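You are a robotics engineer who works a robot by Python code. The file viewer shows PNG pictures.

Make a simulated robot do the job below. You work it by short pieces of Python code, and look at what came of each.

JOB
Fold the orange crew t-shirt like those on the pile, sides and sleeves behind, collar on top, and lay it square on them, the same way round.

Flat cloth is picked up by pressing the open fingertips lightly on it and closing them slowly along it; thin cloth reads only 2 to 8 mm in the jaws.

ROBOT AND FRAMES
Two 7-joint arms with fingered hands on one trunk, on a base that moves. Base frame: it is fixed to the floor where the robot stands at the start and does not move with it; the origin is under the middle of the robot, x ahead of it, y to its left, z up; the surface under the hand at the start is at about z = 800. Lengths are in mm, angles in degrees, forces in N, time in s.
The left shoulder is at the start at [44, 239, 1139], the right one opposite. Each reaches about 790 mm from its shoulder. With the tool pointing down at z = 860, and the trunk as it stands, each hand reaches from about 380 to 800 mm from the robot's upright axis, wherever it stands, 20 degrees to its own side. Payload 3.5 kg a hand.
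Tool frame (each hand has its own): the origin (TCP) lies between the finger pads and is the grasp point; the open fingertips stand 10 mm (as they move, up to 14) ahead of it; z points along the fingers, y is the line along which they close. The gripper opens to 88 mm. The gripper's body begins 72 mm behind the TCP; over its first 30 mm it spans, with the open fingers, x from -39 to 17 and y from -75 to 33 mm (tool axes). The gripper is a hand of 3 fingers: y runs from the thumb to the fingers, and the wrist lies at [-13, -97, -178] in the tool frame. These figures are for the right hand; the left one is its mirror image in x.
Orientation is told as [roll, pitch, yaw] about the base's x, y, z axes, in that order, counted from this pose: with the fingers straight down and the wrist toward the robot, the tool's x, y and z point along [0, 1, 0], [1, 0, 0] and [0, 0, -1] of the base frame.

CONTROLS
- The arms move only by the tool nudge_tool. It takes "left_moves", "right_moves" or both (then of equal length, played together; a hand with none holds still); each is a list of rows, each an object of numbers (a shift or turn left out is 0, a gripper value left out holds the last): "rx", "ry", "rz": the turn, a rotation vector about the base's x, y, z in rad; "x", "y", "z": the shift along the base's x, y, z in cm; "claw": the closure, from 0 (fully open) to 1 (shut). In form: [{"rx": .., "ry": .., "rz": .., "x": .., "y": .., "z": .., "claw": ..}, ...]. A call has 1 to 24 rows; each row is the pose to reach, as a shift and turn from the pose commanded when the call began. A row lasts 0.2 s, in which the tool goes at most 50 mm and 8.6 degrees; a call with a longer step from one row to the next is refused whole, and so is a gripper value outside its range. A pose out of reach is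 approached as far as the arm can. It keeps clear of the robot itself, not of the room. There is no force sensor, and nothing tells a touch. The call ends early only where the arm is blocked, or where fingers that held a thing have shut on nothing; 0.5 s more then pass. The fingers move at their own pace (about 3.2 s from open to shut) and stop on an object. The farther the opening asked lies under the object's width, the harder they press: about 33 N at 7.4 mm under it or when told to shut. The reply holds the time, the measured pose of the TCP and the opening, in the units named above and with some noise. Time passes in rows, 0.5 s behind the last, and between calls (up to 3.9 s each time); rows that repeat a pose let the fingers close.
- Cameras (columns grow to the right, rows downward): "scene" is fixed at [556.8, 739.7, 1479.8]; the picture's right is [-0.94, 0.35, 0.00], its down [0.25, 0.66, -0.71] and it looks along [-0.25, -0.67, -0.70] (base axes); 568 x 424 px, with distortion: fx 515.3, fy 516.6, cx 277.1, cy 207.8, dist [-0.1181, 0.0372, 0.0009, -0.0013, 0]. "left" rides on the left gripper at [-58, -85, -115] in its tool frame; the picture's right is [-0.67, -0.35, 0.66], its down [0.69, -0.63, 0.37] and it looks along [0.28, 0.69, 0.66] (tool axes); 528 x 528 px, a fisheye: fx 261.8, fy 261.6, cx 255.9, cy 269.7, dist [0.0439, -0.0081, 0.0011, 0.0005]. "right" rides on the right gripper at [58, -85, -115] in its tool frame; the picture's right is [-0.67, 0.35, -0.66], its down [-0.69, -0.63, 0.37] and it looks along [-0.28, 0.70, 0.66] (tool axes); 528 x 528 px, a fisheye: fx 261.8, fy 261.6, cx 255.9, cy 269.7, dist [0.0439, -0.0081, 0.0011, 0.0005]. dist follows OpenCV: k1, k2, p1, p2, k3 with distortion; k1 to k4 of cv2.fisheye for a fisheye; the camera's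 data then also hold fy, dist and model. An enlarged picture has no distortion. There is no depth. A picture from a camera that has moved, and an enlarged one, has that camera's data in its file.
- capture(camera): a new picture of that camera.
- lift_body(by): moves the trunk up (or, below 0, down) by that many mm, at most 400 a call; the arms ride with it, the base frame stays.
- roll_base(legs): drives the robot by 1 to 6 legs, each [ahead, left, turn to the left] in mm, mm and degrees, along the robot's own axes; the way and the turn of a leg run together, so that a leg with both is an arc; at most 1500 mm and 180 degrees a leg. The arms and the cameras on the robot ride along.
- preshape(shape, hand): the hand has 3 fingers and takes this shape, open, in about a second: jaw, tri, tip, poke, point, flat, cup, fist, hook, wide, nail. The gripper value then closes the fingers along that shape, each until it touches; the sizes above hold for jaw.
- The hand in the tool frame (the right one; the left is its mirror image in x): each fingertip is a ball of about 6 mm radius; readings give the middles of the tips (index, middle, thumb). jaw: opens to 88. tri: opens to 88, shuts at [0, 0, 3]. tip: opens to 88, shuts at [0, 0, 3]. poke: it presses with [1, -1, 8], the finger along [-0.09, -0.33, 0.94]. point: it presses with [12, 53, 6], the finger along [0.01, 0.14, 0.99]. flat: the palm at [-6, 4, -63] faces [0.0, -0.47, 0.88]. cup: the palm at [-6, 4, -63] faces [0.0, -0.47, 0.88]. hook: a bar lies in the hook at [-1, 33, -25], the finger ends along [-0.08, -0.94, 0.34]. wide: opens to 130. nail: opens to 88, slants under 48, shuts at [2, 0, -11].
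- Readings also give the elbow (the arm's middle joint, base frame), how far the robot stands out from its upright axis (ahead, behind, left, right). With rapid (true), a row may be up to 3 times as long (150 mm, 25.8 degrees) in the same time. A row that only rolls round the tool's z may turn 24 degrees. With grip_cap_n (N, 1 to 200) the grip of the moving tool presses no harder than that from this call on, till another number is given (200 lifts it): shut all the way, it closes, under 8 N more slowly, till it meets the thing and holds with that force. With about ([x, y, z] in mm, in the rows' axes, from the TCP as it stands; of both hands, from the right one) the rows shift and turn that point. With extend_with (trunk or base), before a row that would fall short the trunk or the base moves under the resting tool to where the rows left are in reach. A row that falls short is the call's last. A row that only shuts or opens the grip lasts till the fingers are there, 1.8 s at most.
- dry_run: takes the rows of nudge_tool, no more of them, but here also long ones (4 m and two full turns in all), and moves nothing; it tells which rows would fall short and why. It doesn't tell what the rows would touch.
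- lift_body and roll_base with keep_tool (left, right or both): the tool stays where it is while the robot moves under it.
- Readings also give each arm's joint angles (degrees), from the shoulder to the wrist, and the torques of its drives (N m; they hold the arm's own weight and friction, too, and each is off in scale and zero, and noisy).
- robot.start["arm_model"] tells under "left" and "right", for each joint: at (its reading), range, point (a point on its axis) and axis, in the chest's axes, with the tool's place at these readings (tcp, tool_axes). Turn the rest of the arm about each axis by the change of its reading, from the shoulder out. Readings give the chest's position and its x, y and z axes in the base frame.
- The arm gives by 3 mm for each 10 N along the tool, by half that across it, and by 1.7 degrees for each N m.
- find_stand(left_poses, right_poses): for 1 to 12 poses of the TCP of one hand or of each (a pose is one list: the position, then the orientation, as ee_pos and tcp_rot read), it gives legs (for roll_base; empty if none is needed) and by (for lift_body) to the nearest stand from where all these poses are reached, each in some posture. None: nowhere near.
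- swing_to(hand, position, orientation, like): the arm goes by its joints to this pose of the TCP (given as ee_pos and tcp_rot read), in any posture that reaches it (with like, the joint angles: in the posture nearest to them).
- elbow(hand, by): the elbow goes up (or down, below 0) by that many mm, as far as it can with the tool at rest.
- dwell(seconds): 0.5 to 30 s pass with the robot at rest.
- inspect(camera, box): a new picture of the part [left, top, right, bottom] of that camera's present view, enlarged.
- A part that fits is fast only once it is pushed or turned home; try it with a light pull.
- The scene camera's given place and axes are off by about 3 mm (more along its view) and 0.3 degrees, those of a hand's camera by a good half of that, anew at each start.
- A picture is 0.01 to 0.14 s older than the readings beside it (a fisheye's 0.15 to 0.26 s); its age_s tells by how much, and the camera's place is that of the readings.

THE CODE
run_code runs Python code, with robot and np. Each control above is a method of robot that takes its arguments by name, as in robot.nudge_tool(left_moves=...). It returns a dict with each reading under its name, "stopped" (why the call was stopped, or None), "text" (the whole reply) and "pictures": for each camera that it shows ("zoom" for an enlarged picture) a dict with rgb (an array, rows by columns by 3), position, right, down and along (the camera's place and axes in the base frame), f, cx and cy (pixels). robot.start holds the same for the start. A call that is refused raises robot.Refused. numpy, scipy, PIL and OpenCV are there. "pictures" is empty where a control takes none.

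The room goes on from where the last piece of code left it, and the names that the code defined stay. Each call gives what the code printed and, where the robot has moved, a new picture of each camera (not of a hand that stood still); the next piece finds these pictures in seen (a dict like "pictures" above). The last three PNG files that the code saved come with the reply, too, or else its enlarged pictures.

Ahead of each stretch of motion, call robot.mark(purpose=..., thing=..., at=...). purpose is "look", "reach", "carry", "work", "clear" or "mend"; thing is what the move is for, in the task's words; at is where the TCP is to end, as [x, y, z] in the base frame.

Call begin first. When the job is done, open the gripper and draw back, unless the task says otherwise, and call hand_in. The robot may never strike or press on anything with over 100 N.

Request:
begin()

```text
The code runs in /workdir/runs/start0.
clock: 0.0
left_ee_pos: [328.7, 454.9, 1100.5]
left_tcp_rot: [0.0, 0.0, 0.0]
left_width: 87.7
left_shape: jaw
left_fingertips: [[-4.8, 49.5, 2.3], [9.0, 49.1, 3.3], [-0.1, -49.8, 1.0]]
left_joint angles: [-33.7, 80.7, 72.9, 124.6, 124.4, -100.5, 51.3]
left_joint torques: [1.08, 9.07, 7.27, -1.48, -0.06, 0.28, -0.04]
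left_elbow: [-10.0, 537.0, 1139.0]
right_ee_pos: [432.4, 85.8, 1098.2]
right_tcp_rot: [0.0, 0.2, -0.1]
right_width: 87.7
right_shape: jaw
right_fingertips: [[5.4, 48.6, 1.6], [-9.2, 49.8, 2.1], [-0.3, -50.2, 1.4]]
right_joint angles: [129.3, 30.5, -84.3, 102.2, -127.0, 100.3, -110.1]
right_joint torques: [10.1, 4.94, 5.72, -2.34, -0.52, -0.11, 0.03]
right_elbow: [332.0, -213.0, 1322.0]
trunk travel left (down, up): [-217.0, 238.0]
robot x, y, heading: [-0.7, -2.3, 0.2]
stands out: [500.0, 230.0, 600.0, 300.0]
chest position: [17.7, 2.2, 1139.2]
chest axes: [[0.9884, -0.0003, -0.152], [0.0, 1.0, -0.002], [0.152, 0.0019, 0.9884]]
at 0 s; pictures: scene, right, left
```

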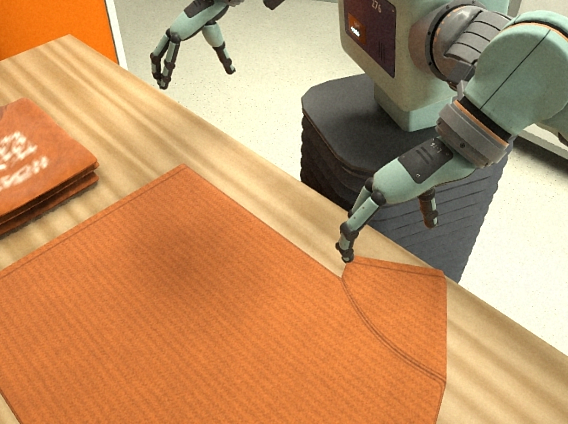

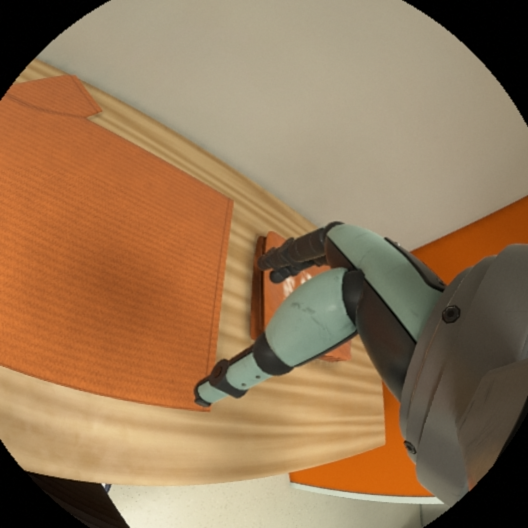

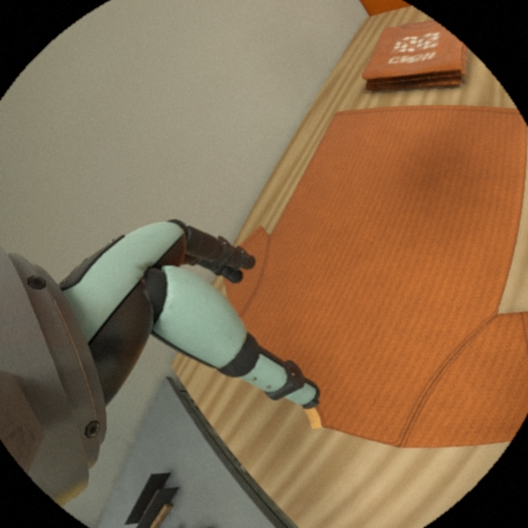

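```python
import cv2, numpy as np
from PIL import Image
print(robot.start.keys())
for k,v in robot.start['pictures'].items():
    print(k,{a:(b if a!='rgb' else b.shape) for a,b in v.items()})
print(robot.start['arm_model'])
print(robot.start['text'])
```

```text
dict_keys(['stopped', 'text', 'clock', 'left_ee_pos', 'left_tcp_rot', 'left_width', 'left_shape', 'left_fingertips', 'left_joint angles', 'left_joint torques', 'left_elbow', 'right_ee_pos', 'right_tcp_rot', 'right_width', 'right_shape', 'right_fingertips', 'right_joint angles', 'right_joint torques', 'right_elbow', 'trunk travel left (down, up)', 'robot x, y, heading', 'stands out', 'chest position', 'chest axes', 'pictures', 'arm_model'])
scene {'position': array([ 556.8,  739.7, 1479.8]), 'right': array([-0.936 ,  0.3521,  0.    ]), 'down': array([ 0.2474,  0.6576, -0.7116]), 'along': array([-0.2505, -0.666 , -0.7026]), 'f': 515.3, 'cx': 277.1, 'cy': 207.8, 'fy': 516.6, 'dist': array([-0.1181,  0.0372,  0.0009, -0.0013,  0.    ]), 'model': 'radial', 'age_s': 0.095, 'rgb': (424, 568, 3)}
right {'position': array([ 347.1,  143.9, 1213.6]), 'right': array([ 0.3498, -0.6708,  0.6541]), 'down': array([-0.6314, -0.6845, -0.3644]), 'along': array([ 0.6922, -0.2855, -0.6629]), 'f': 261.8, 'cx': 255.9, 'cy': 269.7, 'fy': 261.6, 'dist': array([ 0.0439, -0.0081,  0.0011,  0.0005]), 'model': 'fisheye', 'age_s': 0.216, 'rgb': (528, 528, 3)}
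left {'position': array([ 242.6,  396.9, 1216.7]), 'right': array([-0.3497, -0.6696, -0.6553]), 'down': array([-0.629 ,  0.6861, -0.3654]), 'along': array([ 0.6943,  0.2844, -0.6611]), 'f': 261.8, 'cx': 255.9, 'cy': 269.7, 'fy': 261.6, 'dist': array([ 0.0439, -0.0081,  0.0011,  0.0005]), 'model': 'fisheye', 'age_s': 0.173, 'rgb': (528, 528, 3)}
{'left': {'at': [-33.67, 80.68, 72.92, 124.59, 124.4, -100.47, 51.27], 'range': [[-66.0, 170.0], [-23.0, 147.0], [-147.0, 147.0], [2.0, 144.0], [-164.0, 164.0], [-164.0, 164.0], [-172.0, 172.0]], 'point': [[37.4, 170.8, 1.2], [26.3, 237.2, 4.5], [3.9, 324.3, -3.5], [-27.6, 534.8, -3.4], [45.2, 530.0, 58.9], [187.3, 462.7, 173.2], [226.7, 462.8, 134.9]], 'axis': [[0.0009, -0.9548, -0.2974], [0.8333, 0.1651, -0.5276], [0.2476, -0.9648, 0.0891], [0.6514, 0.0977, -0.7524], [-0.731, 0.3465, -0.5879], [-0.8296, -0.5411, -0.1382], [-0.7173, -0.0025, 0.6967]], 'slides': [False, False, False, False, False, False, False], 'tcp': [310.3, 450.6, 12.3], 'tool_axes': [[0.0002, 1.0, 0.0038], [0.9881, -0.0007, 0.1536], [0.1536, 0.0037, -0.9881]]}, 'right': {'at': [129.29, 30.46, -84.32, 102.23, -127.03, 100.34, -110.08], 'range': [[-66.0, 170.0], [-23.0, 147.0], [-147.0, 147.0], [2.0, 144.0], [-164.0, 164.0], [-164.0, 164.0], [-172.0, 172.0]], 'point': [[37.5, -175.2, 0.6], [52.8, -233.1, 31.6], [120.8, -236.5, 91.0], [282.5, -216.0, 227.7], [300.1, -121.7, 226.6], [290.8, 68.2, 185.7], [330.1, 68.3, 147.2]], 'axis': [[-0.0003, -0.9559, 0.2937], [0.6349, -0.2271, -0.7385], [0.7519, -0.0382, 0.6582], [-0.6494, 0.1297, 0.7493], [-0.0479, 0.9764, -0.2104], [-0.21, 0.3015, -0.9301], [0.7157, 0.0029, -0.6984]], 'slides': [False, False, False, False, False, False, False], 'tcp': [413.4, 81.5, 24.6], 'tool_axes': [[0.0002, 1.0, 0.0044], [0.9885, -0.0009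, 0.1513], [0.1513, 0.0043, -0.9885]]}}
clock: 0.0
left_ee_pos: [328.7, 454.9, 1100.5]
left_tcp_rot: [0.0, 0.0, 0.0]
left_width: 87.7
left_shape: jaw
left_fingertips: [[-4.8, 49.5, 2.3], [9.0, 49.1, 3.3], [-0.1, -49.8, 1.0]]
left_joint angles: [-33.7, 80.7, 72.9, 124.6, 124.4, -100.5, 51.3]
left_joint torques: [1.08, 9.07, 7.27, -1.48, -0.06, 0.28, -0.04]
left_elbow: [-10.0, 537.0, 1139.0]
right_ee_pos: [432.4, 85.8, 1098.2]
right_tcp_rot: [0.0, 0.2, -0.1]
right_width: 87.7
right_shape: jaw
right_fingertips: [[5.4, 48.6, 1.6], [-9.2, 49.8, 2.1], [-0.3, -50.2, 1.4]]
right_joint angles: [129.3, 30.5, -84.3, 102.2, -127.0, 100.3, -110.1]
right_joint torques: [10.1, 4.94, 5.72, -2.34, -0.52, -0.11, 0.03]
right_elbow: [332.0, -213.0, 1322.0]
trunk travel left (down, up): [-217.0, 238.0]
robot x, y, heading: [-0.7, -2.3, 0.2]
stands out: [500.0, 230.0, 600.0, 300.0]
chest position: [17.7, 2.2, 1139.2]
chest axes: [[0.9884, -0.0003, -0.152], [0.0, 1.0, -0.002], [0.152, 0.0019, 0.9884]]
at 0 s; pictures: none, as the robot has not moved
```

```python
def proj(pic,P):
    P=np.asarray(P,float); d=P-np.asarray(pic['position'])
    X=d@np.asarray(pic['right']);Y=d@np.asarray(pic['down']);Z=d@np.asarray(pic['along'])
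    f=pic['f'];fy=pic.get('fy',f); m=pic.get('model')
    if m=='fisheye':
        r=np.hypot(X,Y);th=np.arctan2(r,Z);k=pic['dist']
        td=th*(1+k[0]*th**2+k[1]*th**4+k[2]*th**6+k[3]*th**8)
        s=td/np.maximum(r,1e-9);u=X*s;v=Y*s
        ok=th<1.35
    else:
        x=X/Z;y=Y/Z;ok=Z>0
        if m=='radial':
            k1,k2,p1,p2,k3=pic['dist'];r2=x*x+y*y
            s=1+k1*r2+k2*r2**2+k3*r2**3
            u=x*s+2*p1*x*y+p2*(r2+2*x*x);v=y*s+p1*(r2+2*y*y)+2*p2*x*y
        else:u,v=x,y
    return np.stack([u*f+pic['cx'],v*fy+pic['cy']],-1),ok
def ray(pic,uv):
    f=pic['f'];fy=pic.get('fy',f);m=pic.get('model')
    u=(uv[0]-pic['cx'])/f;v=(uv[1]-pic['cy'])/fy
    if m=='fisheye':
        td=np.hypot(u,v);k=pic['dist'];th=td
        for _ in range(20): th=td/(1+k[0]*th**2+k[1]*th**4+k[2]*th**6+k[3]*th**8)
        c=np.array([np.sin(th)*u/max(td,1e-9),np.sin(th)*v/max(td,1e-9),np.cos(th)])
    elif m=='radial':
        K=np.array([[f,0,pic['cx']],[0,fy,pic['cy']],[0,0,1]])
        p=cv2.undistortPoints(np.array([[uv]],float),K,np.asarray(pic['dist'])).ravel();c=np.array([p[0],p[1],1])
    else:c=np.array([u,v,1])
    d=c[0]*np.asarray(pic['right'])+c[1]*np.asarray(pic['down'])+c[2]*np.asarray(pic['along'])
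    return np.asarray(pic['position'],float),d/np.linalg.norm(d)
def hit(pic,uv,z=800):
    o,d=ray(pic,uv);return o+d*(z-o[2])/d[2]
def tri(*obs):
    A=np.zeros((3,3));b=np.zeros(3);rs=[ray(*o) for o in obs]
    for o,d in rs:
        M=np.eye(3)-np.outer(d,d);A+=M;b+=M@o
    p=np.linalg.solve(A,b)
    return p,[round(float(np.linalg.norm(np.cross(p-o,d))),1) for o,d in rs]
def ortho(pic,z=800,xr=(200,1200),yr=(-600,900),s=0.7,grid=100,name=None):
    # up = +x, left = +y
    H=int((xr[1]-xr[0])*s);W=int((yr[1]-yr[0])*s)
    xs=xr[1]-np.arange(H)/s;ys=yr[1]-np.arange(W)/s
    Y,X=np.meshgrid(ys,xs);P=np.stack([X,Y,np.full_like(X,z)],-1)
    uv,ok=proj(pic,P);uv[~ok]=-10
    im=cv2.remap(pic['rgb'],uv[...,0].astype('f4'),uv[...,1].astype('f4'),cv2.INTER_CUBIC)
    if grid:
        ov=im.copy()
        for x in range(int(np.ceil(xr[0]/grid)*grid),int(xr[1])+1,grid):
            r=int(round((xr[1]-x)*s));cv2.line(ov,(0,r),(W,r),(0,255,255),1)
        for y in range(int(np.ceil(yr[0]/grid)*grid),int(yr[1])+1,grid):
            c=int(round((yr[1]-y)*s));cv2.line(ov,(c,0),(c,H),(0,255,255),1)
        im=cv2.addWeighted(ov,0.25,im,0.75,0)
        for x in range(int(np.ceil(xr[0]/grid)*grid),int(xr[1])+1,grid):
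            r=int(round((xr[1]-x)*s));cv2.putText(im,str(x),(2,r-2),0,0.4,(255,255,255),1)
        for y in range(int(np.ceil(yr[0]/grid)*grid),int(yr[1])+1,grid):
            c=int(round((yr[1]-y)*s));cv2.putText(im,str(y),(c+2,12),0,0.4,(255,255,255),1)
    if name: Image.fromarray(im).save(name)
    return im
S=robot.start['pictures']
for k in S: ortho(S[k],name=f'o_{k}.png')
```

```text
at 0 s; pictures: o_scene.png, o_right.png, o_left.png
```

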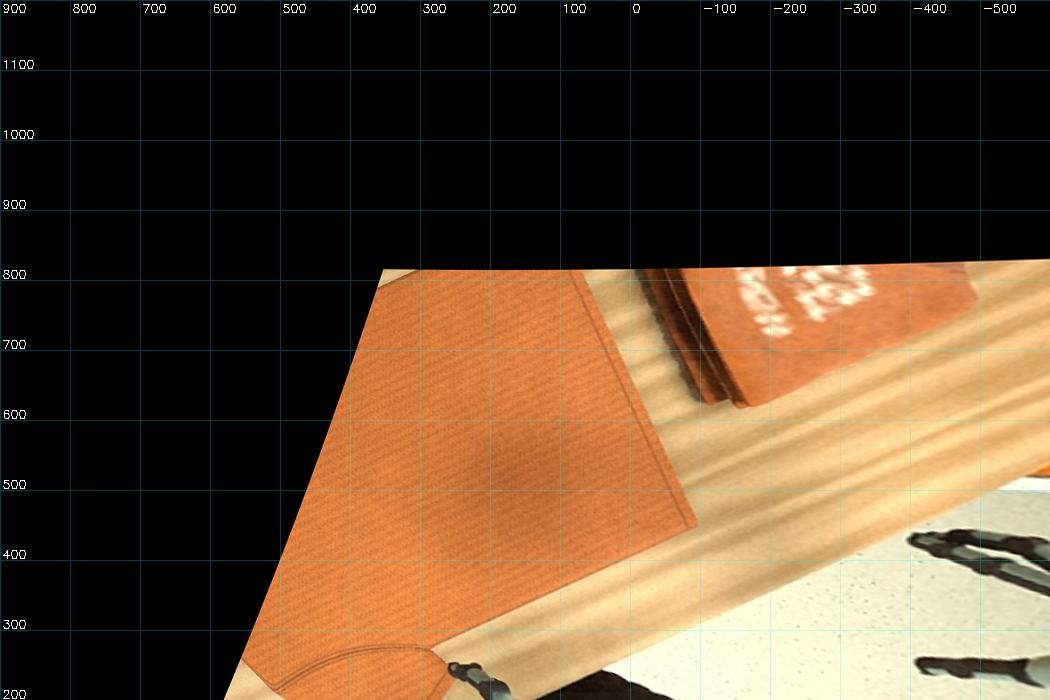

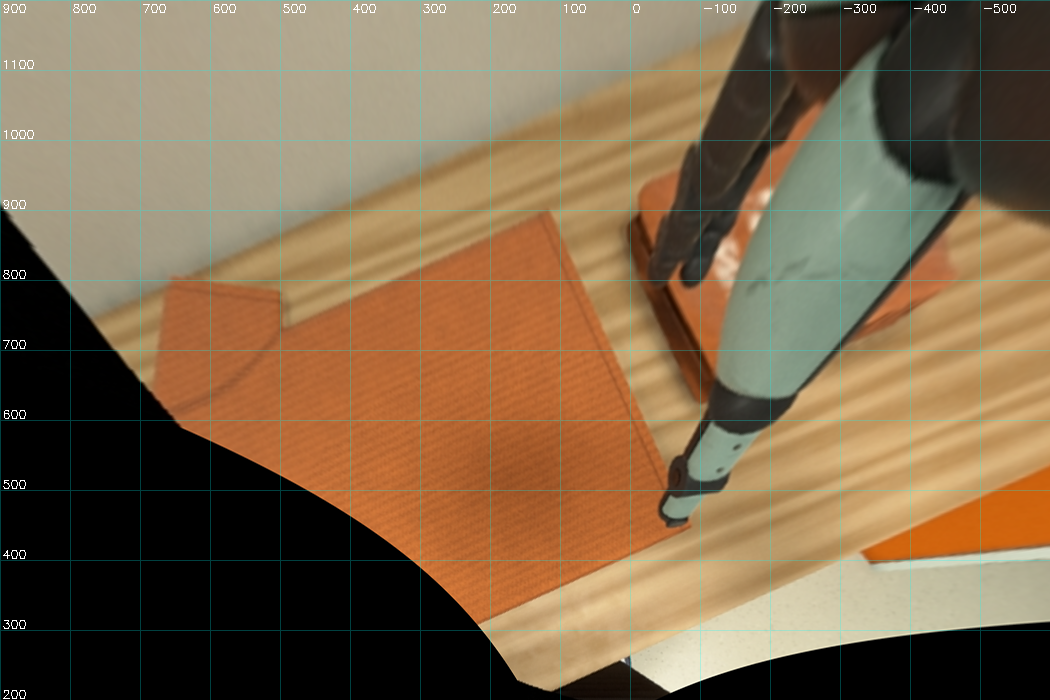

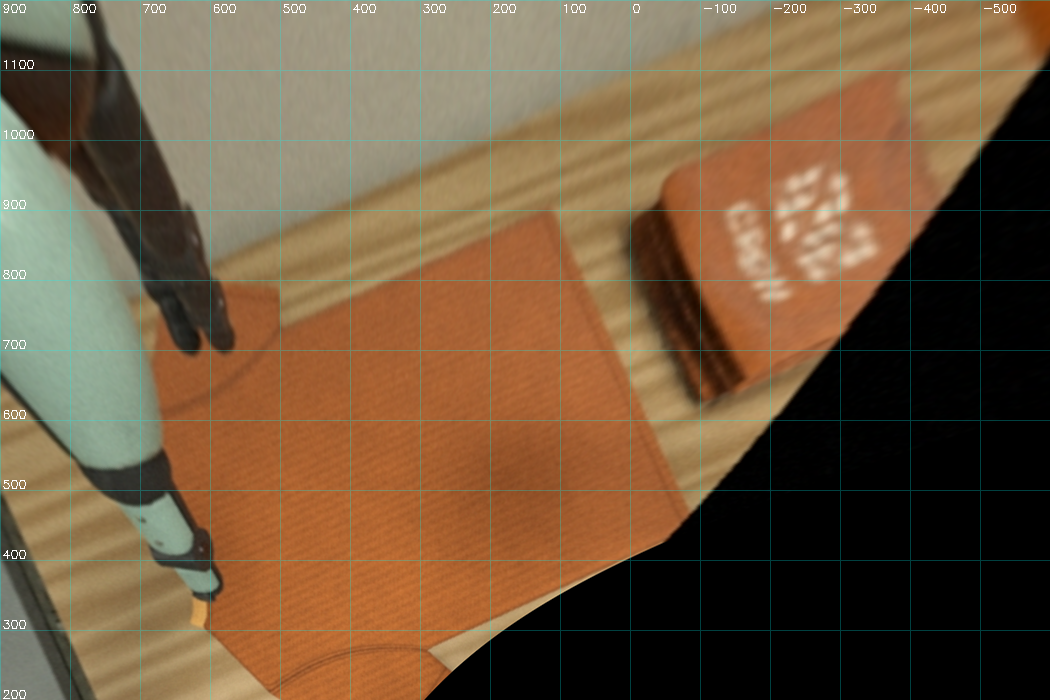

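```python
def zoom(cam,box,name=None):
    r=robot.inspect(camera=cam,box=box);p=r['pictures']['zoom']
    if name:Image.fromarray(p['rgb']).save(name)
    return p
z1=zoom('left',[350,5,480,110],'z1.png')
z2=zoom('scene',[0,85,130,245],'z2.png')
z3=zoom('right',[235,215,375,375],'z3.png')
print({a:(b if a!='rgb' else b.shape) for a,b in z1.items()})
```

```text
{'position': array([ 242.6,  396.9, 1216.7]), 'right': array([-0.3497, -0.6696, -0.6553]), 'down': array([-0.629 ,  0.6861, -0.3654]), 'along': array([ 0.6943,  0.2844, -0.6611]), 'f': 306.7, 'cx': -130.0, 'cy': 657.6, 'age_s': 0.173, 'rgb': (528, 528, 3)}
at 0 s; pictures: z1.png, z2.png, z3.png
```

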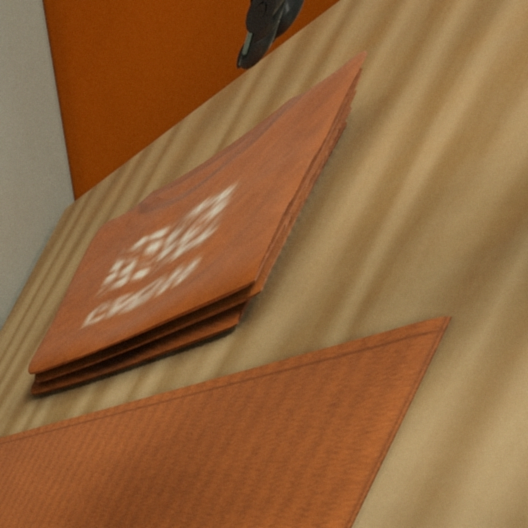

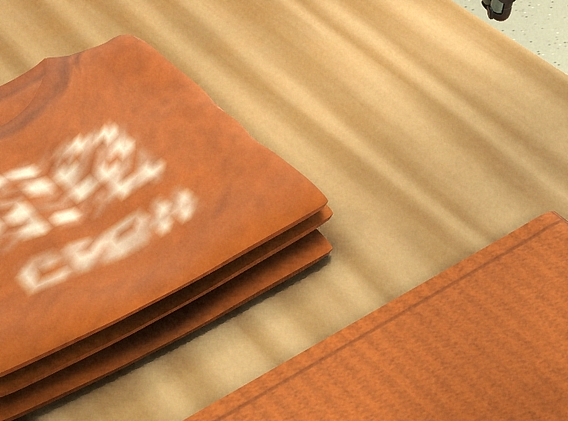

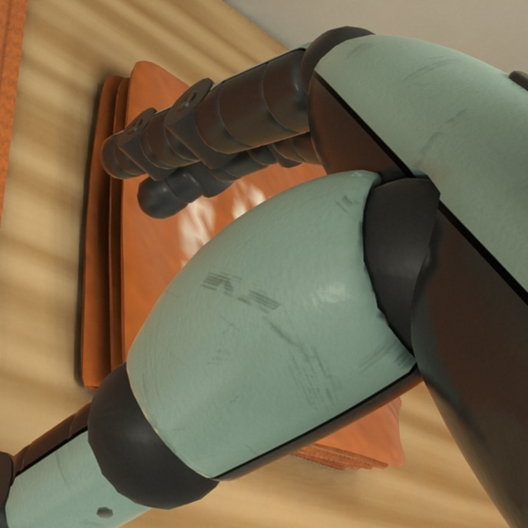

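```python
TH=np.radians(25.1)
def Rz(t): return np.array([[np.cos(t),-np.sin(t),0],[np.sin(t),np.cos(t),0],[0,0,1]])
RT=Rz(TH)
def T2B(p): return np.asarray(p,float)@RT.T
def B2T(p): return np.asarray(p,float)@RT
def tpic(pic):
    q=dict(pic)
    for k in('position','right','down','along'):q[k]=B2T(pic[k])
    return q
def ot(pic,name=None,z=800,xr=(150,1100),yr=(-850,650),s=0.75,grid=100): return ortho(tpic(pic),z,xr,yr,s,grid,name)
# pile's near corner (hem end, robot side), top shirt
print('top near corner',tri((tpic(z1),(252,284)),(tpic(z2),(326,203))))
print('bottom near corner',tri((tpic(z1),(238,325)),(tpic(z2),(331,249))))
print('shirt hem corner',tri((tpic(z1),(449,316)),(tpic(z2),(556,212))))
print('top collar corner',tri((tpic(z1),(366,52)),(tpic(z2),(126,35))))
print('top far corner',tri((tpic(z1),(29,372)),(tpic(z3),(137,62))))
ot(S['left'],'a.png');ot(S['right'],'b.png');ot(S['scene'],'c.png')
```

```text
top near corner (array([ 511.34019151, -359.05853785,  843.01542877]), [2.1, 2.1])
bottom near corner (array([ 518.71486521, -358.98912002,  801.46538562]), [1.9, 1.9])
shirt hem corner (array([ 367.22209118, -270.08874233,  802.05774981]), [0.5, 0.5])
top collar corner (array([ 509.89437927, -689.61056353,  844.97441092]), [1.8, 1.8])
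top far corner (array([ 778.15231401, -359.73622693,  847.06062011]), [0.1, 0.1])
at 0 s; pictures: a.png, b.png, c.png
```

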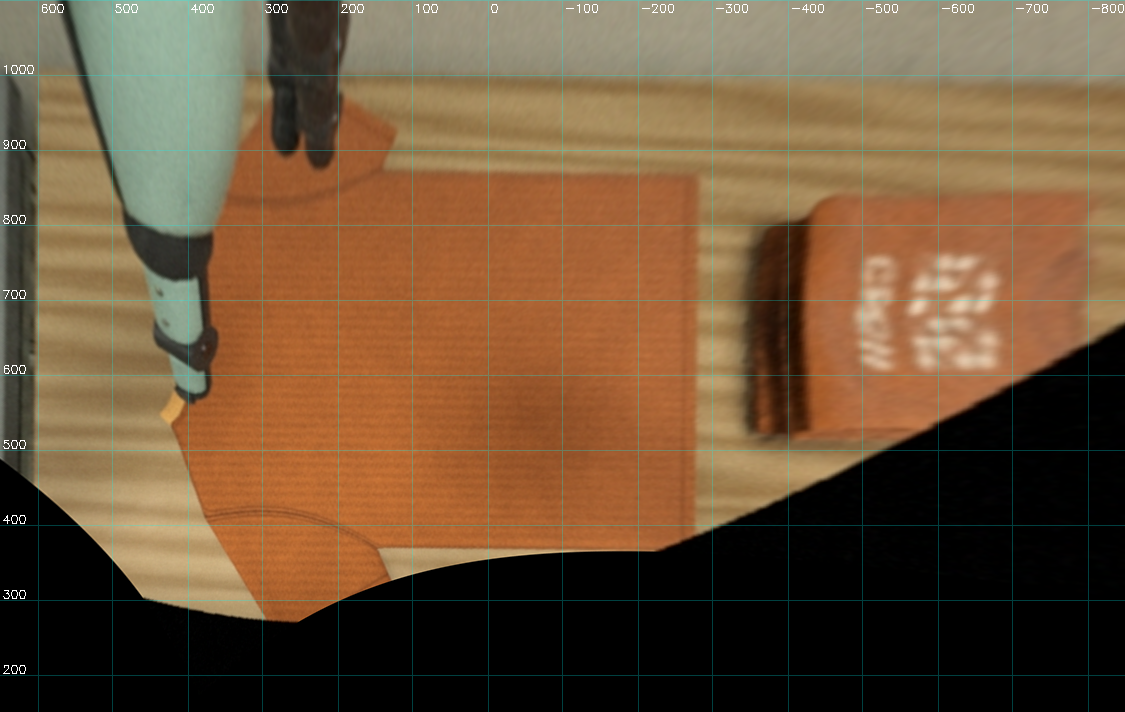

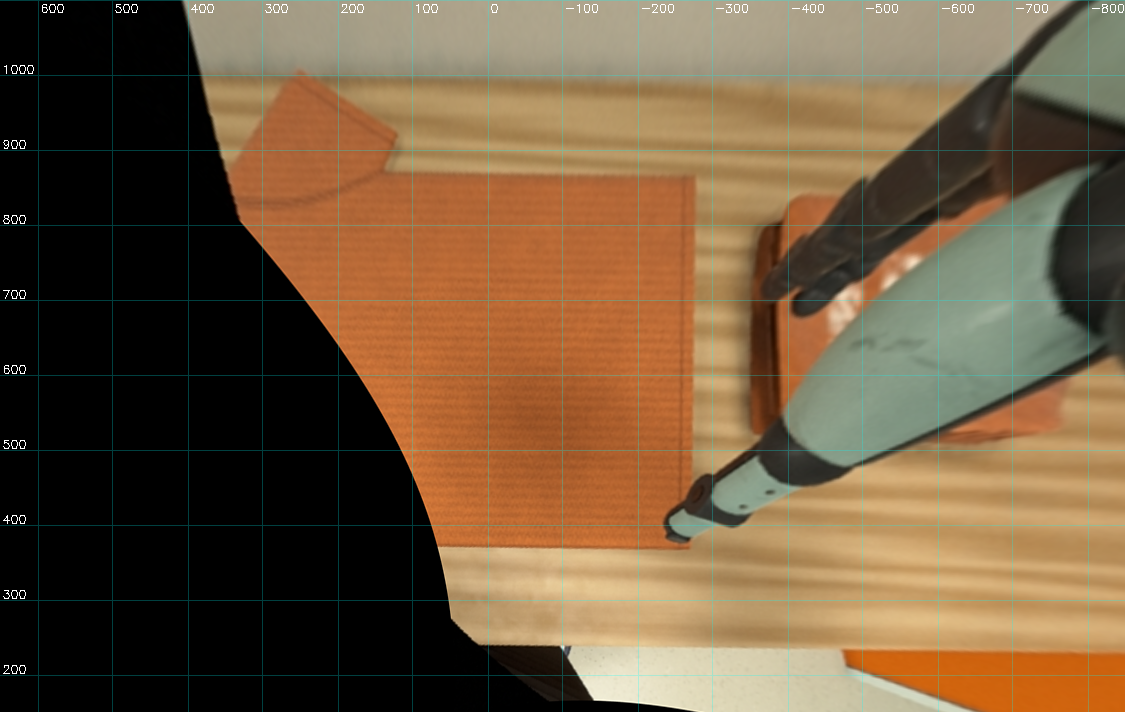

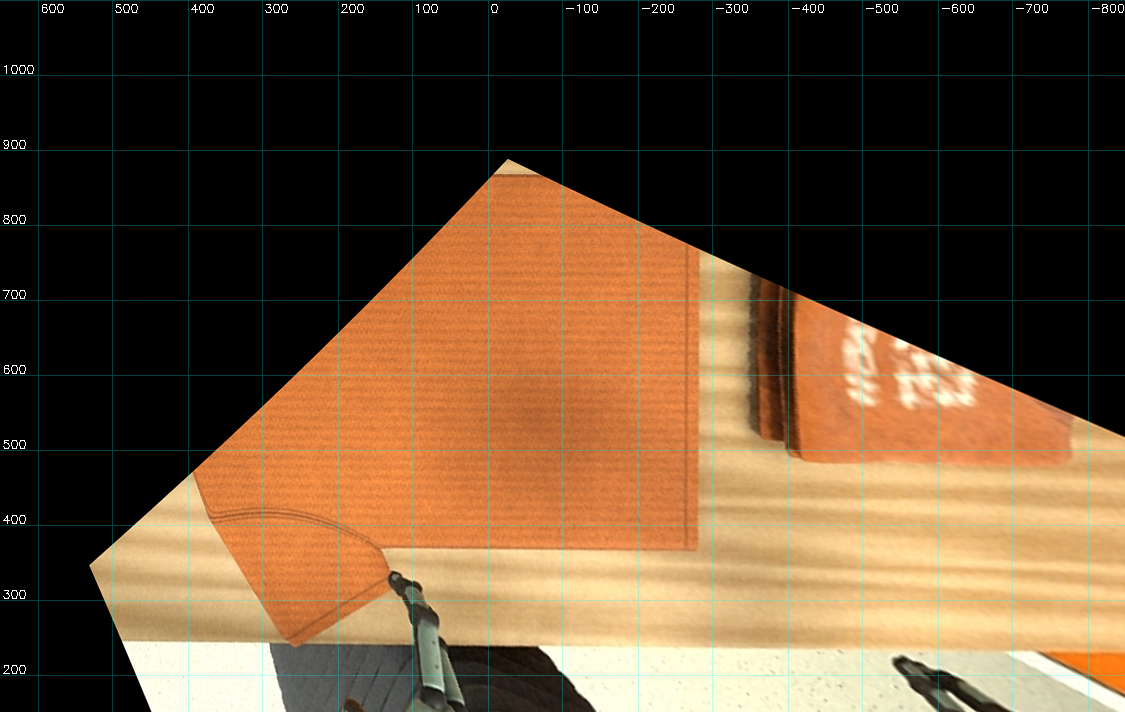

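```python
TH=np.radians(24.6);RT=Rz(TH)
def pose(a,b,z,yaw=0,pitch=0,roll=0):
    return [float(v) for v in T2B([a,b,z])]+[roll,pitch,yaw+24.6]
for nm,L,R in [('near',[pose(290,240,805),pose(680,240,815)],[pose(385,-255,805),pose(577,-255,815)]),
               ('far',[pose(950,240,805),pose(560,240,815)],[pose(850,-255,805),pose(660,-255,815)]),
               ('far900',[pose(900,240,805),pose(600,240,815)],[pose(850,-255,805),pose(660,-255,815)]),
               ('far850',[pose(850,240,805),pose(600,240,815)],[pose(850,-255,805),pose(660,-255,815)])]:
    try:
        r=robot.find_stand(left_poses=L,right_poses=R);print(nm,r['text'])
    except Exception as e: print(nm,e)
z4=zoom('left',[280,370,380,470],'z4.png')
z5=zoom('right',[0,50,130,180],'z5.png')
z6=zoom('scene',[280,60,568,330],'z6.png')
```

```text
near legs: [[150.0, -150.0, 0.0]]
by: -100.0
far legs: None
by: None
far900 legs: [[150.0, 0.0, 0.0], [0.0, 0.0, 15.0]]
by: -100.0
far850 legs: [[150.0, 0.0, 0.0], [0.0, 0.0, 15.0]]
by: -100.0
at 0 s; pictures: scene, z4.png, z5.png, z6.png
```

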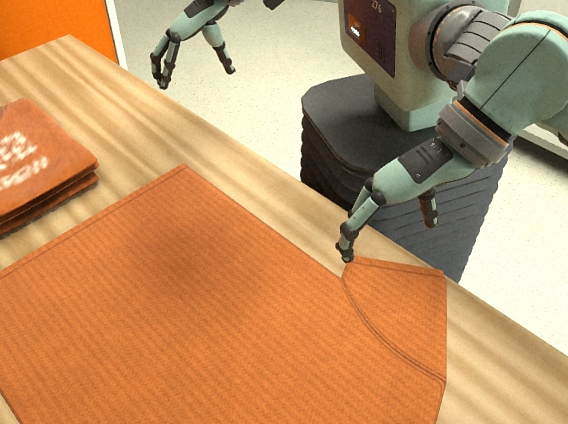

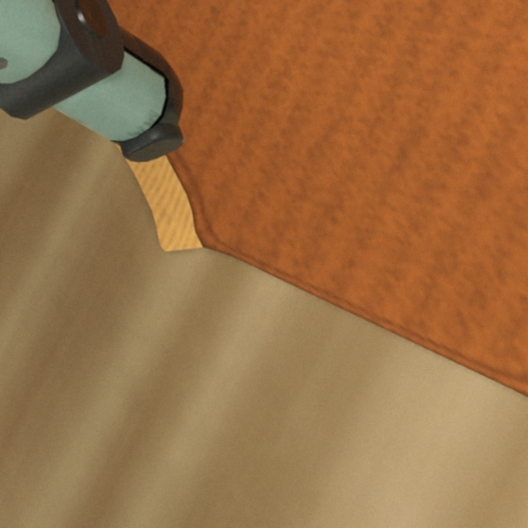

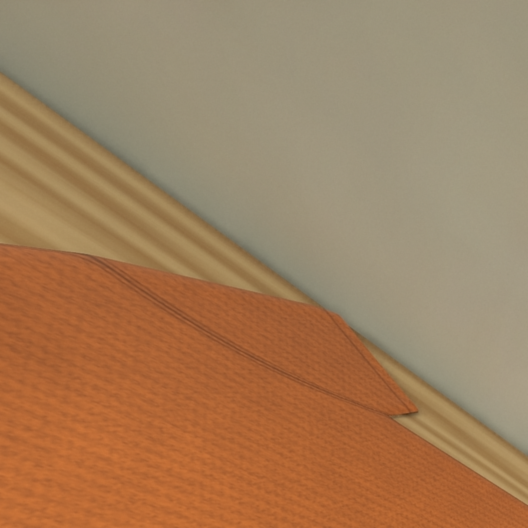

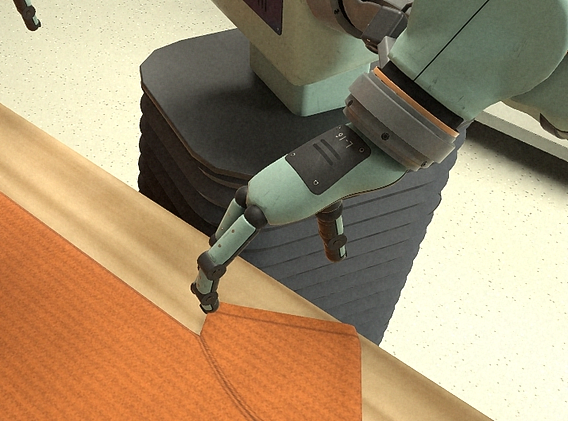

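```python
for z in (700,750,800,850,900,950):
    print(z,[np.round(hit(z6,uv,z)[:2]) for uv in [(140,65),(143,92),(188,160),(222,172),(165,43),(240,28),(252,65),(300,118)]])
z7=zoom('right',[10,440,170,528],'z7.png')
z8=zoom('left',[60,350,320,528],'z8.png')
import inspect as _i
print([m for m in dir(robot) if not m.startswith('_')])
```

```text
700 [array([  62., -385.]), array([  90., -302.]), array([  96., -103.]), array([ 59., -58.]), array([ -13., -439.]), array([-173., -438.]), array([-132., -312.]), array([-129., -138.])]
750 [array([  94., -313.]), array([ 120., -236.]), array([126., -49.]), array([91., -6.]), array([  24., -363.]), array([-127., -362.]), array([ -88., -244.]), array([-85., -82.])]
800 [array([ 125., -240.]), array([ 150., -169.]), array([155.,   5.]), array([123.,  45.]), array([  61., -288.]), array([ -80., -287.]), array([ -43., -177.]), array([-41., -25.])]
850 [array([ 157., -168.]), array([ 180., -102.]), array([185.,  59.]), array([155.,  96.]), array([  97., -212.]), array([ -33., -211.]), array([   1., -110.]), array([ 3., 31.])]
900 [array([189., -96.]), array([210., -35.]), array([214., 113.]), array([187., 147.]), array([ 134., -137.]), array([  14., -136.]), array([ 45., -42.]), array([47., 87.])]
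950 [array([221., -24.]), array([240.,  32.]), array([244., 167.]), array([218., 198.]), array([170., -61.]), array([ 61., -60.]), array([89., 25.]), array([ 91., 143.])]
['Refused', 'start']
at 0 s; pictures: z7.png, z8.png
```

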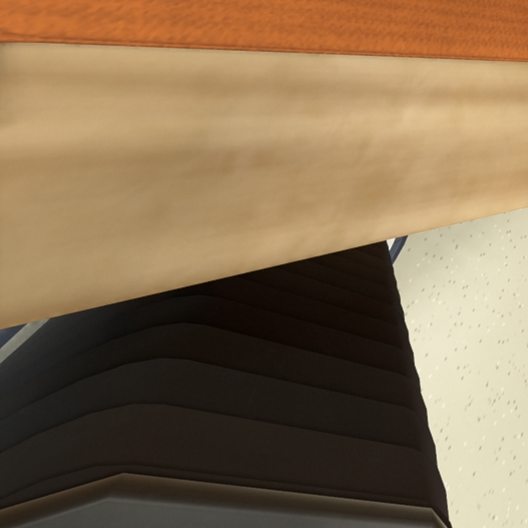

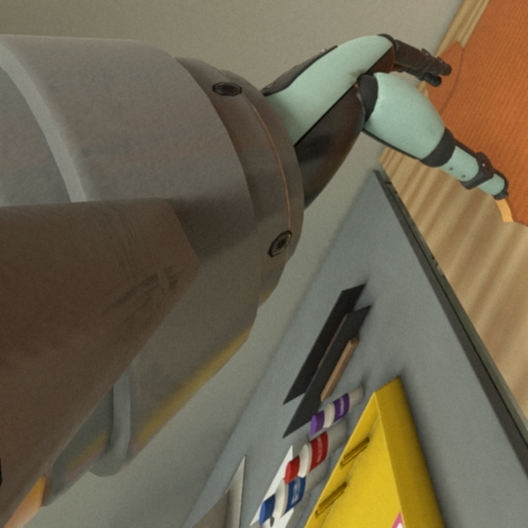

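```python
from scipy.spatial.transform import Rotation as Rot
def longrow(p0,p1,rv=(0,0,0)):
    d=(np.array(p1)-np.array(p0))/10
    return dict(x=d[0],y=d[1],z=d[2],rx=rv[0],ry=rv[1],rz=rv[2])
p0=robot.start['left_ee_pos']
for x in (750,800,850,900,950):
    r=robot.dry_run(left_moves=[longrow(p0,[x,240,810])])
    print(x,r['text'])
    r=robot.find_stand(left_poses=[[x,240,810,0,0,0]]);print('   ',r['text'].replace('\n',' '))
```

```text
750 left hand would fall short: row 1 (row 1: the arm is stretched; short by 8.0 mm and 0.0 degrees; the last pose is in reach with the trunk moved by -100.0 mm; with extend_with the robot looks for a place from which the rows are in reach)
left fingertips at the last pose, as now bent (base frame): [[798.0, 234.0, 810.0], [799.0, 248.0, 809.0], [699.0, 239.0, 811.0]]
    legs: [[150.0, 0.0, 0.0]] by: -100.0
800 left hand would fall short: row 1 (row 1: the arm is stretched; short by 63.0 mm and 0.0 degrees; the last pose is in reach with the trunk moved by -200.0 mm; with extend_with the robot looks for a place from which the rows are in reach)
left fingertips at the last pose, as now bent (base frame): [[848.0, 234.0, 810.0], [849.0, 248.0, 809.0], [749.0, 239.0, 811.0]]
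    legs: [[150.0, 0.0, 0.0]] by: -100.0
850 left hand would fall short: row 1 (row 1: the arm is stretched; short by 118.0 mm and 0.0 degrees; the last pose is in reach with the trunk moved by -200.0 mm; with extend_with the robot looks for a place from which the rows are in reach)
left fingertips at the last pose, as now bent (base frame): [[898.0, 234.0, 810.0], [899.0, 248.0, 809.0], [799.0, 239.0, 811.0]]
    legs: [[225.0, -150.0, 0.0]] by: -100.0
900 left hand would fall short: row 1 (row 1: the arm is stretched; short by 172.0 mm and 0.0 degrees; no clear posture reaches the last pose from here; it does with the base 200.0 mm ahead and 0.0 to the left; with extend_with the robot looks for a place from which the rows are in reach)
left fingertips at the last pose, as now bent (base frame): [[948.0, 234.0, 810.0], [949.0, 248.0, 809.0], [849.0, 239.0, 811.0]]
    legs: [[150.0, -75.0, 0.0], [0.0, 0.0, -30.0]] by: -100.0
950 left hand would fall short: row 1 (row 1: the arm is stretched; short by 225.0 mm and 0.0 degrees; no clear posture reaches the last pose from here; it does with the base 200.0 mm ahead and 0.0 to the left and the trunk moved by -150.0; with extend_with the robot looks for a place from which the rows are in reach)
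left fingertips at the last pose, as now bent (base frame): [[998.0, 234.0, 810.0], [999.0, 248.0, 809.0], [899.0, 239.0, 811.0]]
    legs: [[150.0, -75.0, 0.0], [0.0, 0.0, -30.0]] by: -100.0
at 0 s; pictures: scene
```

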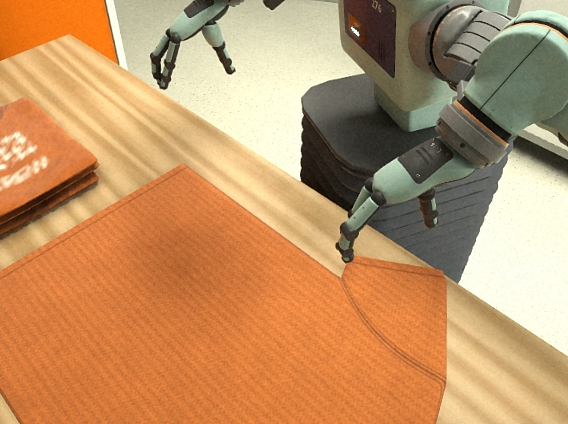

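```python
def plane_view(pic,b,ar=(-400,1100),zr=(0,1600),s=0.5):
    H=int((zr[1]-zr[0])*s);W=int((ar[1]-ar[0])*s)
    A,Z=np.meshgrid(ar[0]+np.arange(W)/s,zr[1]-np.arange(H)/s)
    uv,ok=proj(tpic(pic),np.stack([A,np.full_like(A,b),Z],-1));uv[~ok]=-10
    im=cv2.remap(pic['rgb'],uv[...,0].astype('f4'),uv[...,1].astype('f4'),cv2.INTER_CUBIC)
    for a in range(ar[0],ar[1],200):
        c=int((a-ar[0])*s);cv2.line(im,(c,0),(c,H),(0,160,160),1);cv2.putText(im,str(a),(c+2,12),0,.4,(255,255,255))
    for z in range(zr[0],zr[1],200):
        r=int((zr[1]-z)*s);cv2.line(im,(0,r),(W,r),(0,160,160),1);cv2.putText(im,str(z),(2,r-2),0,.4,(255,255,255))
    return im
Image.fromarray(plane_view(S['left'],610)).save('a.png')
Image.fromarray(plane_view(S['right'],-1000)).save('b.png')
ot(S['right'],'c.png',xr=(-100,1100),yr=(-1400,400),s=0.55)
for x,y in ((860,240),(875,240),(890,240),(875,170)):
    r=robot.dry_run(left_moves=[longrow(p0,[x,y,810])])
    print(x,y,r['text'].split('\n')[0])
for x,y in ((290,240),(330,240),(380,240)):
    r=robot.dry_run(left_moves=[longrow(p0,[x,y,900]),longrow(p0,[x,y,810])])
    print(x,y,r['text'].split('\n')[0])
```

```text
860 240 left hand would fall short: row 1 (row 1: the arm is stretched; short by 129.0 mm and 0.0 degrees; the last pose is in reach with the trunk moved by -200.0 mm; with extend_with the robot looks for a place from which the rows are in reach)
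875 240 left hand would fall short: row 1 (row 1: the arm is stretched; short by 145.0 mm and 0.0 degrees; no clear posture reaches the last pose from here; it does with the base 100.0 mm ahead and 0.0 to the left and the trunk moved by -150.0; with extend_with the robot looks for a place from which the rows are in reach)
890 240 left hand would fall short: row 1 (row 1: the arm is stretched; short by 161.0 mm and 0.0 degrees; no clear posture reaches the last pose from here; it does with the base 100.0 mm ahead and 0.0 to the left and the trunk moved by -150.0; with extend_with the robot looks for a place from which the rows are in reach)
875 170 left hand would fall short: row 1 (row 1: the arm is stretched; short by 147.0 mm and 0.0 degrees; no clear posture reaches the last pose from here; it does with the base 100.0 mm ahead and 0.0 to the left and the trunk moved by -150.0; with extend_with the robot looks for a place from which the rows are in reach)
290 240 left hand would fall short: row 1, 2 (row 1: joint 1, 4 at its end (1 is at the shoulder); short by 183.0 mm and 0.0 degrees; the last pose is in reach with the trunk moved by 50.0 mm; with extend_with the robot looks for a place from which the rows are in reach)
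330 240 left hand would fall short: row 1, 2 (row 1: joint 1, 4 at its end (1 is at the shoulder); short by 160.0 mm and 0.0 degrees; the last pose is in reach with the trunk moved by 50.0 mm; with extend_with the robot looks for a place from which the rows are in reach)
380 240 left hand would fall short: row 2 (row 2: joint 1, 2 at its end (1 is at the shoulder); short by 28.0 mm and 0.0 degrees; another posture of the arm reaches the last pose; with extend_with the robot looks for a place from which the rows are in reach)
at 0 s; pictures: scene, a.png, b.png, c.png
```

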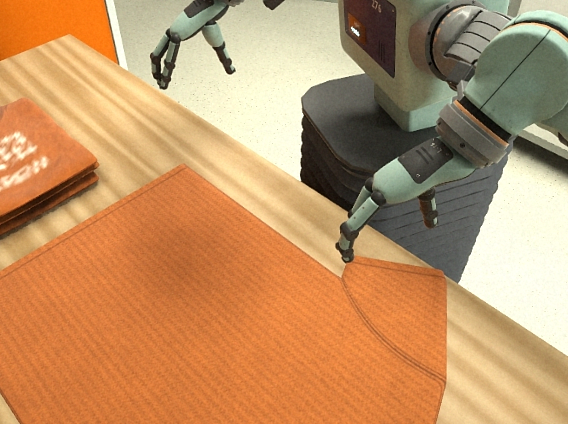

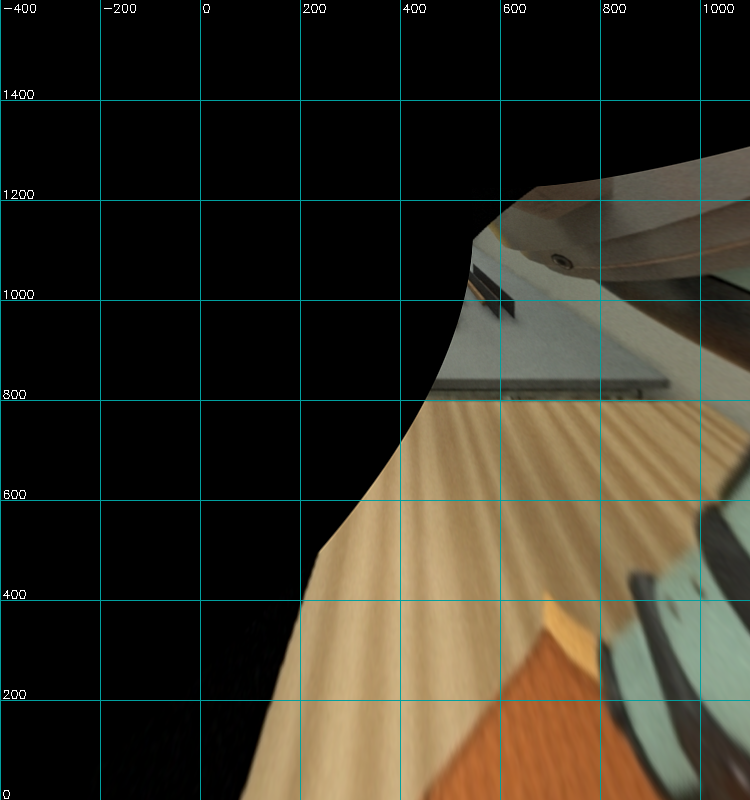

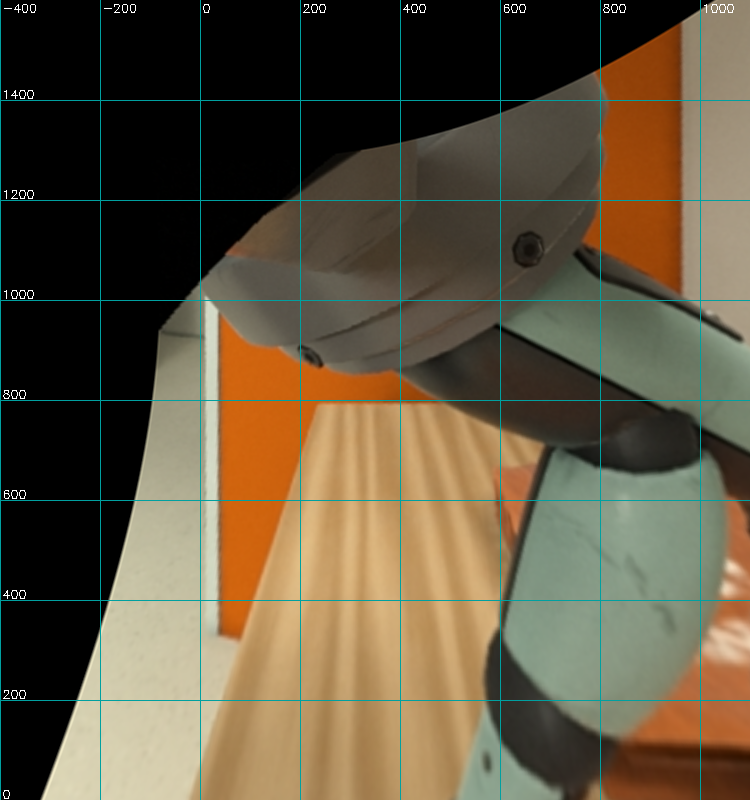

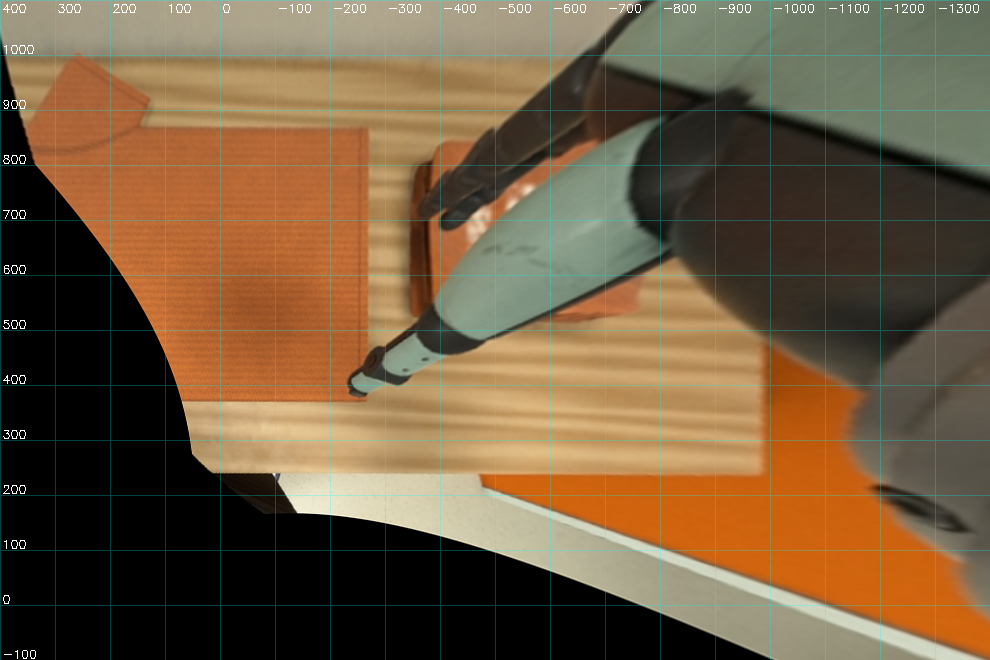

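```python
print(tri((z7,(122,475)),(z6,(188,160))))
print(tri((z7,(432,510)),(z6,(143,92))))
AM=robot.start['arm_model']
def fk(side,q):
    m=AM[side];R=np.eye(3);t=np.zeros(3);pts=[];axs=[]
    for i in range(7):
        p=R@np.array(m['point'][i])+t;a=R@np.array(m['axis'][i]);a/=np.linalg.norm(a)
        pts.append(p);axs.append(a)
        Ri=Rot.from_rotvec(a*np.radians(q[i]-m['at'][i])).as_matrix()
        R=Ri@R;t=Ri@(t-p)+p
    return R@np.array(m['tcp'])+t,R@np.array(m['tool_axes']).T,np.array(pts),np.array(axs)
R0=np.array([[0,1,0],[1,0,0],[0,0,-1.]]).T
def Rtool(rpy): return Rot.from_euler('xyz',rpy,degrees=True).as_matrix()@R0
st=robot.start
C=np.array(st['chest axes']).T;cp=np.array(st['chest position'])
for s in('left','right'):
    p,R,pts,_=fk(s,st[s+'_joint angles']);print(s,C@p+cp,st[s+'_ee_pos']);print(np.round(pts@C.T+cp))
for x in (900,950,1000,1050):
  for yaw in (24.6,):
    r=robot.find_stand(left_poses=[pose(x,240,810)]);print(x,r['text'].replace('\n',' '), None if not r['legs'] else np.round(B2T([r['legs'][0][0],r['legs'][0][1],0])))
```

```text
(array([192.78982167,  80.00801158, 870.360338  ]), [3.4, 3.4])
(array([185.34135054, -87.36743298, 861.14800279]), [1.2, 1.2])
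left [ 326.1916838   452.7267003  1103.04392617] [328.7, 454.9, 1100.5]
[[  55.  173. 1134.]
 [  44.  239. 1139.]
 [  21.  326. 1135.]
 [ -10.  537. 1139.]
 [  71.  532. 1190.]
 [ 229.  465. 1281.]
 [ 262.  465. 1237.]]
right [ 430.25135034   83.63746887 1100.90621266] [432.4, 85.8, 1098.2]
[[  55. -173. 1134.]
 [  75. -231. 1163.]
 [ 151. -234. 1211.]
 [ 331. -214. 1322.]
 [ 349. -119. 1318.]
 [ 334.   71. 1279.]
 [ 367.   71. 1235.]]
900 legs: [[75.0, 150.0, 0.0], [0.0, 0.0, -15.0]] by: -100.0 [131. 105.   0.]
950 legs: [[75.0, 150.0, 0.0], [0.0, 0.0, -15.0]] by: -100.0 [131. 105.   0.]
1000 legs: [[75.0, 150.0, 0.0], [0.0, 0.0, -15.0]] by: -100.0 [131. 105.   0.]
1050 legs: None by: None None
at 0 s; pictures: scene
```

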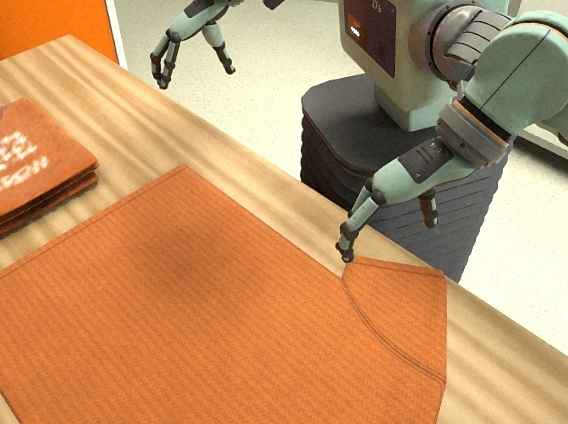

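```python
pl=np.array(st['left_ee_pos']);pr=np.array(st['right_ee_pos'])
def rows_from(p0,pts,yaws=None):
    return [longrow(p0,p,(0,0,0 if yaws is None else np.radians(y))) for p,y in zip(pts,yaws or [0]*len(pts))]
for a0 in(-40,-70,-100):
  for yaw in (0,-25):
    L=[[380-a0,330,1000],[290-a0,255,880],[290-a0,255,808],[340-a0,255,900],[481-a0,255,970],[600-a0,255,920],[655-a0,255,825]]
    Rr=[[440-a0,-100,1000],[400-a0,-235,880],[400-a0,-235,808],[420-a0,-235,850],[481-a0,-235,880],[530-a0,-235,860],[550-a0,-235,820]]
    r=robot.dry_run(left_moves=rows_from(pl,L,[yaw]*7),right_moves=rows_from(pr,Rr))
    print(a0,yaw,[t for t in r['text'].split('\n') if 'fingertips' not in t])
```

```text
-40 0 ['left hand would fall short: row 2, 3, 6, 7 (row 2: joint 1, 4 at its end (1 is at the shoulder); short by 59.0 mm and 0.0 degrees; another posture of the arm reaches the last pose; with extend_with the robot looks for a place from which the rows are in reach)', 'right hand would fall short: row 3, 4 (row 3: joint 5 at its end (1 is at the shoulder); short by 62.0 mm and 0.0 degrees; another posture of the arm reaches the last pose; with extend_with the robot looks for a place from which the rows are in reach)']
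-40 -25 ['left hand would fall short: row 6, 7 (row 6: joint 1, 2 at its end (1 is at the shoulder); short by 73.0 mm and 0.0 degrees; another posture of the arm reaches the last pose; with extend_with the robot looks for a place from which the rows are in reach)', 'right hand would fall short: row 3, 4 (row 3: joint 5 at its end (1 is at the shoulder); short by 62.0 mm and 0.0 degrees; another posture of the arm reaches the last pose; with extend_with the robot looks for a place from which the rows are in reach)']
-70 0 ['left hand would fall short: row 3, 6, 7 (row 3: joint 1, 2 at its end (1 is at the shoulder); short by 17.0 mm and 0.0 degrees; another posture of the arm reaches the last pose; with extend_with the robot looks for a place from which the rows are in reach)', 'right hand would fall short: row 3, 4 (row 3: joint 5 at its end (1 is at the shoulder); short by 35.0 mm and 0.0 degrees; another posture of the arm reaches the last pose; with extend_with the robot looks for a place from which the rows are in reach)']
-70 -25 ['right hand would fall short: row 3, 4 (row 3: joint 5 at its end (1 is at the shoulder); short by 35.0 mm and 0.0 degrees; another posture of the arm reaches the last pose; with extend_with the robot looks for a place from which the rows are in reach)']
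-100 0 ['left hand would fall short: row 7 (row 7: the arm is stretched; short by 11.0 mm and 0.0 degrees; the last pose is in reach with the trunk moved by -100.0 mm; with extend_with the robot looks for a place from which the rows are in reach)']
-100 -25 ['left hand would fall short: row 7 (row 7: the arm is stretched; short by 37.0 mm and 0.0 degrees; the last pose is in reach with the trunk moved by -150.0 mm; with extend_with the robot looks for a place from which the rows are in reach)']
at 0 s; pictures: scene
```

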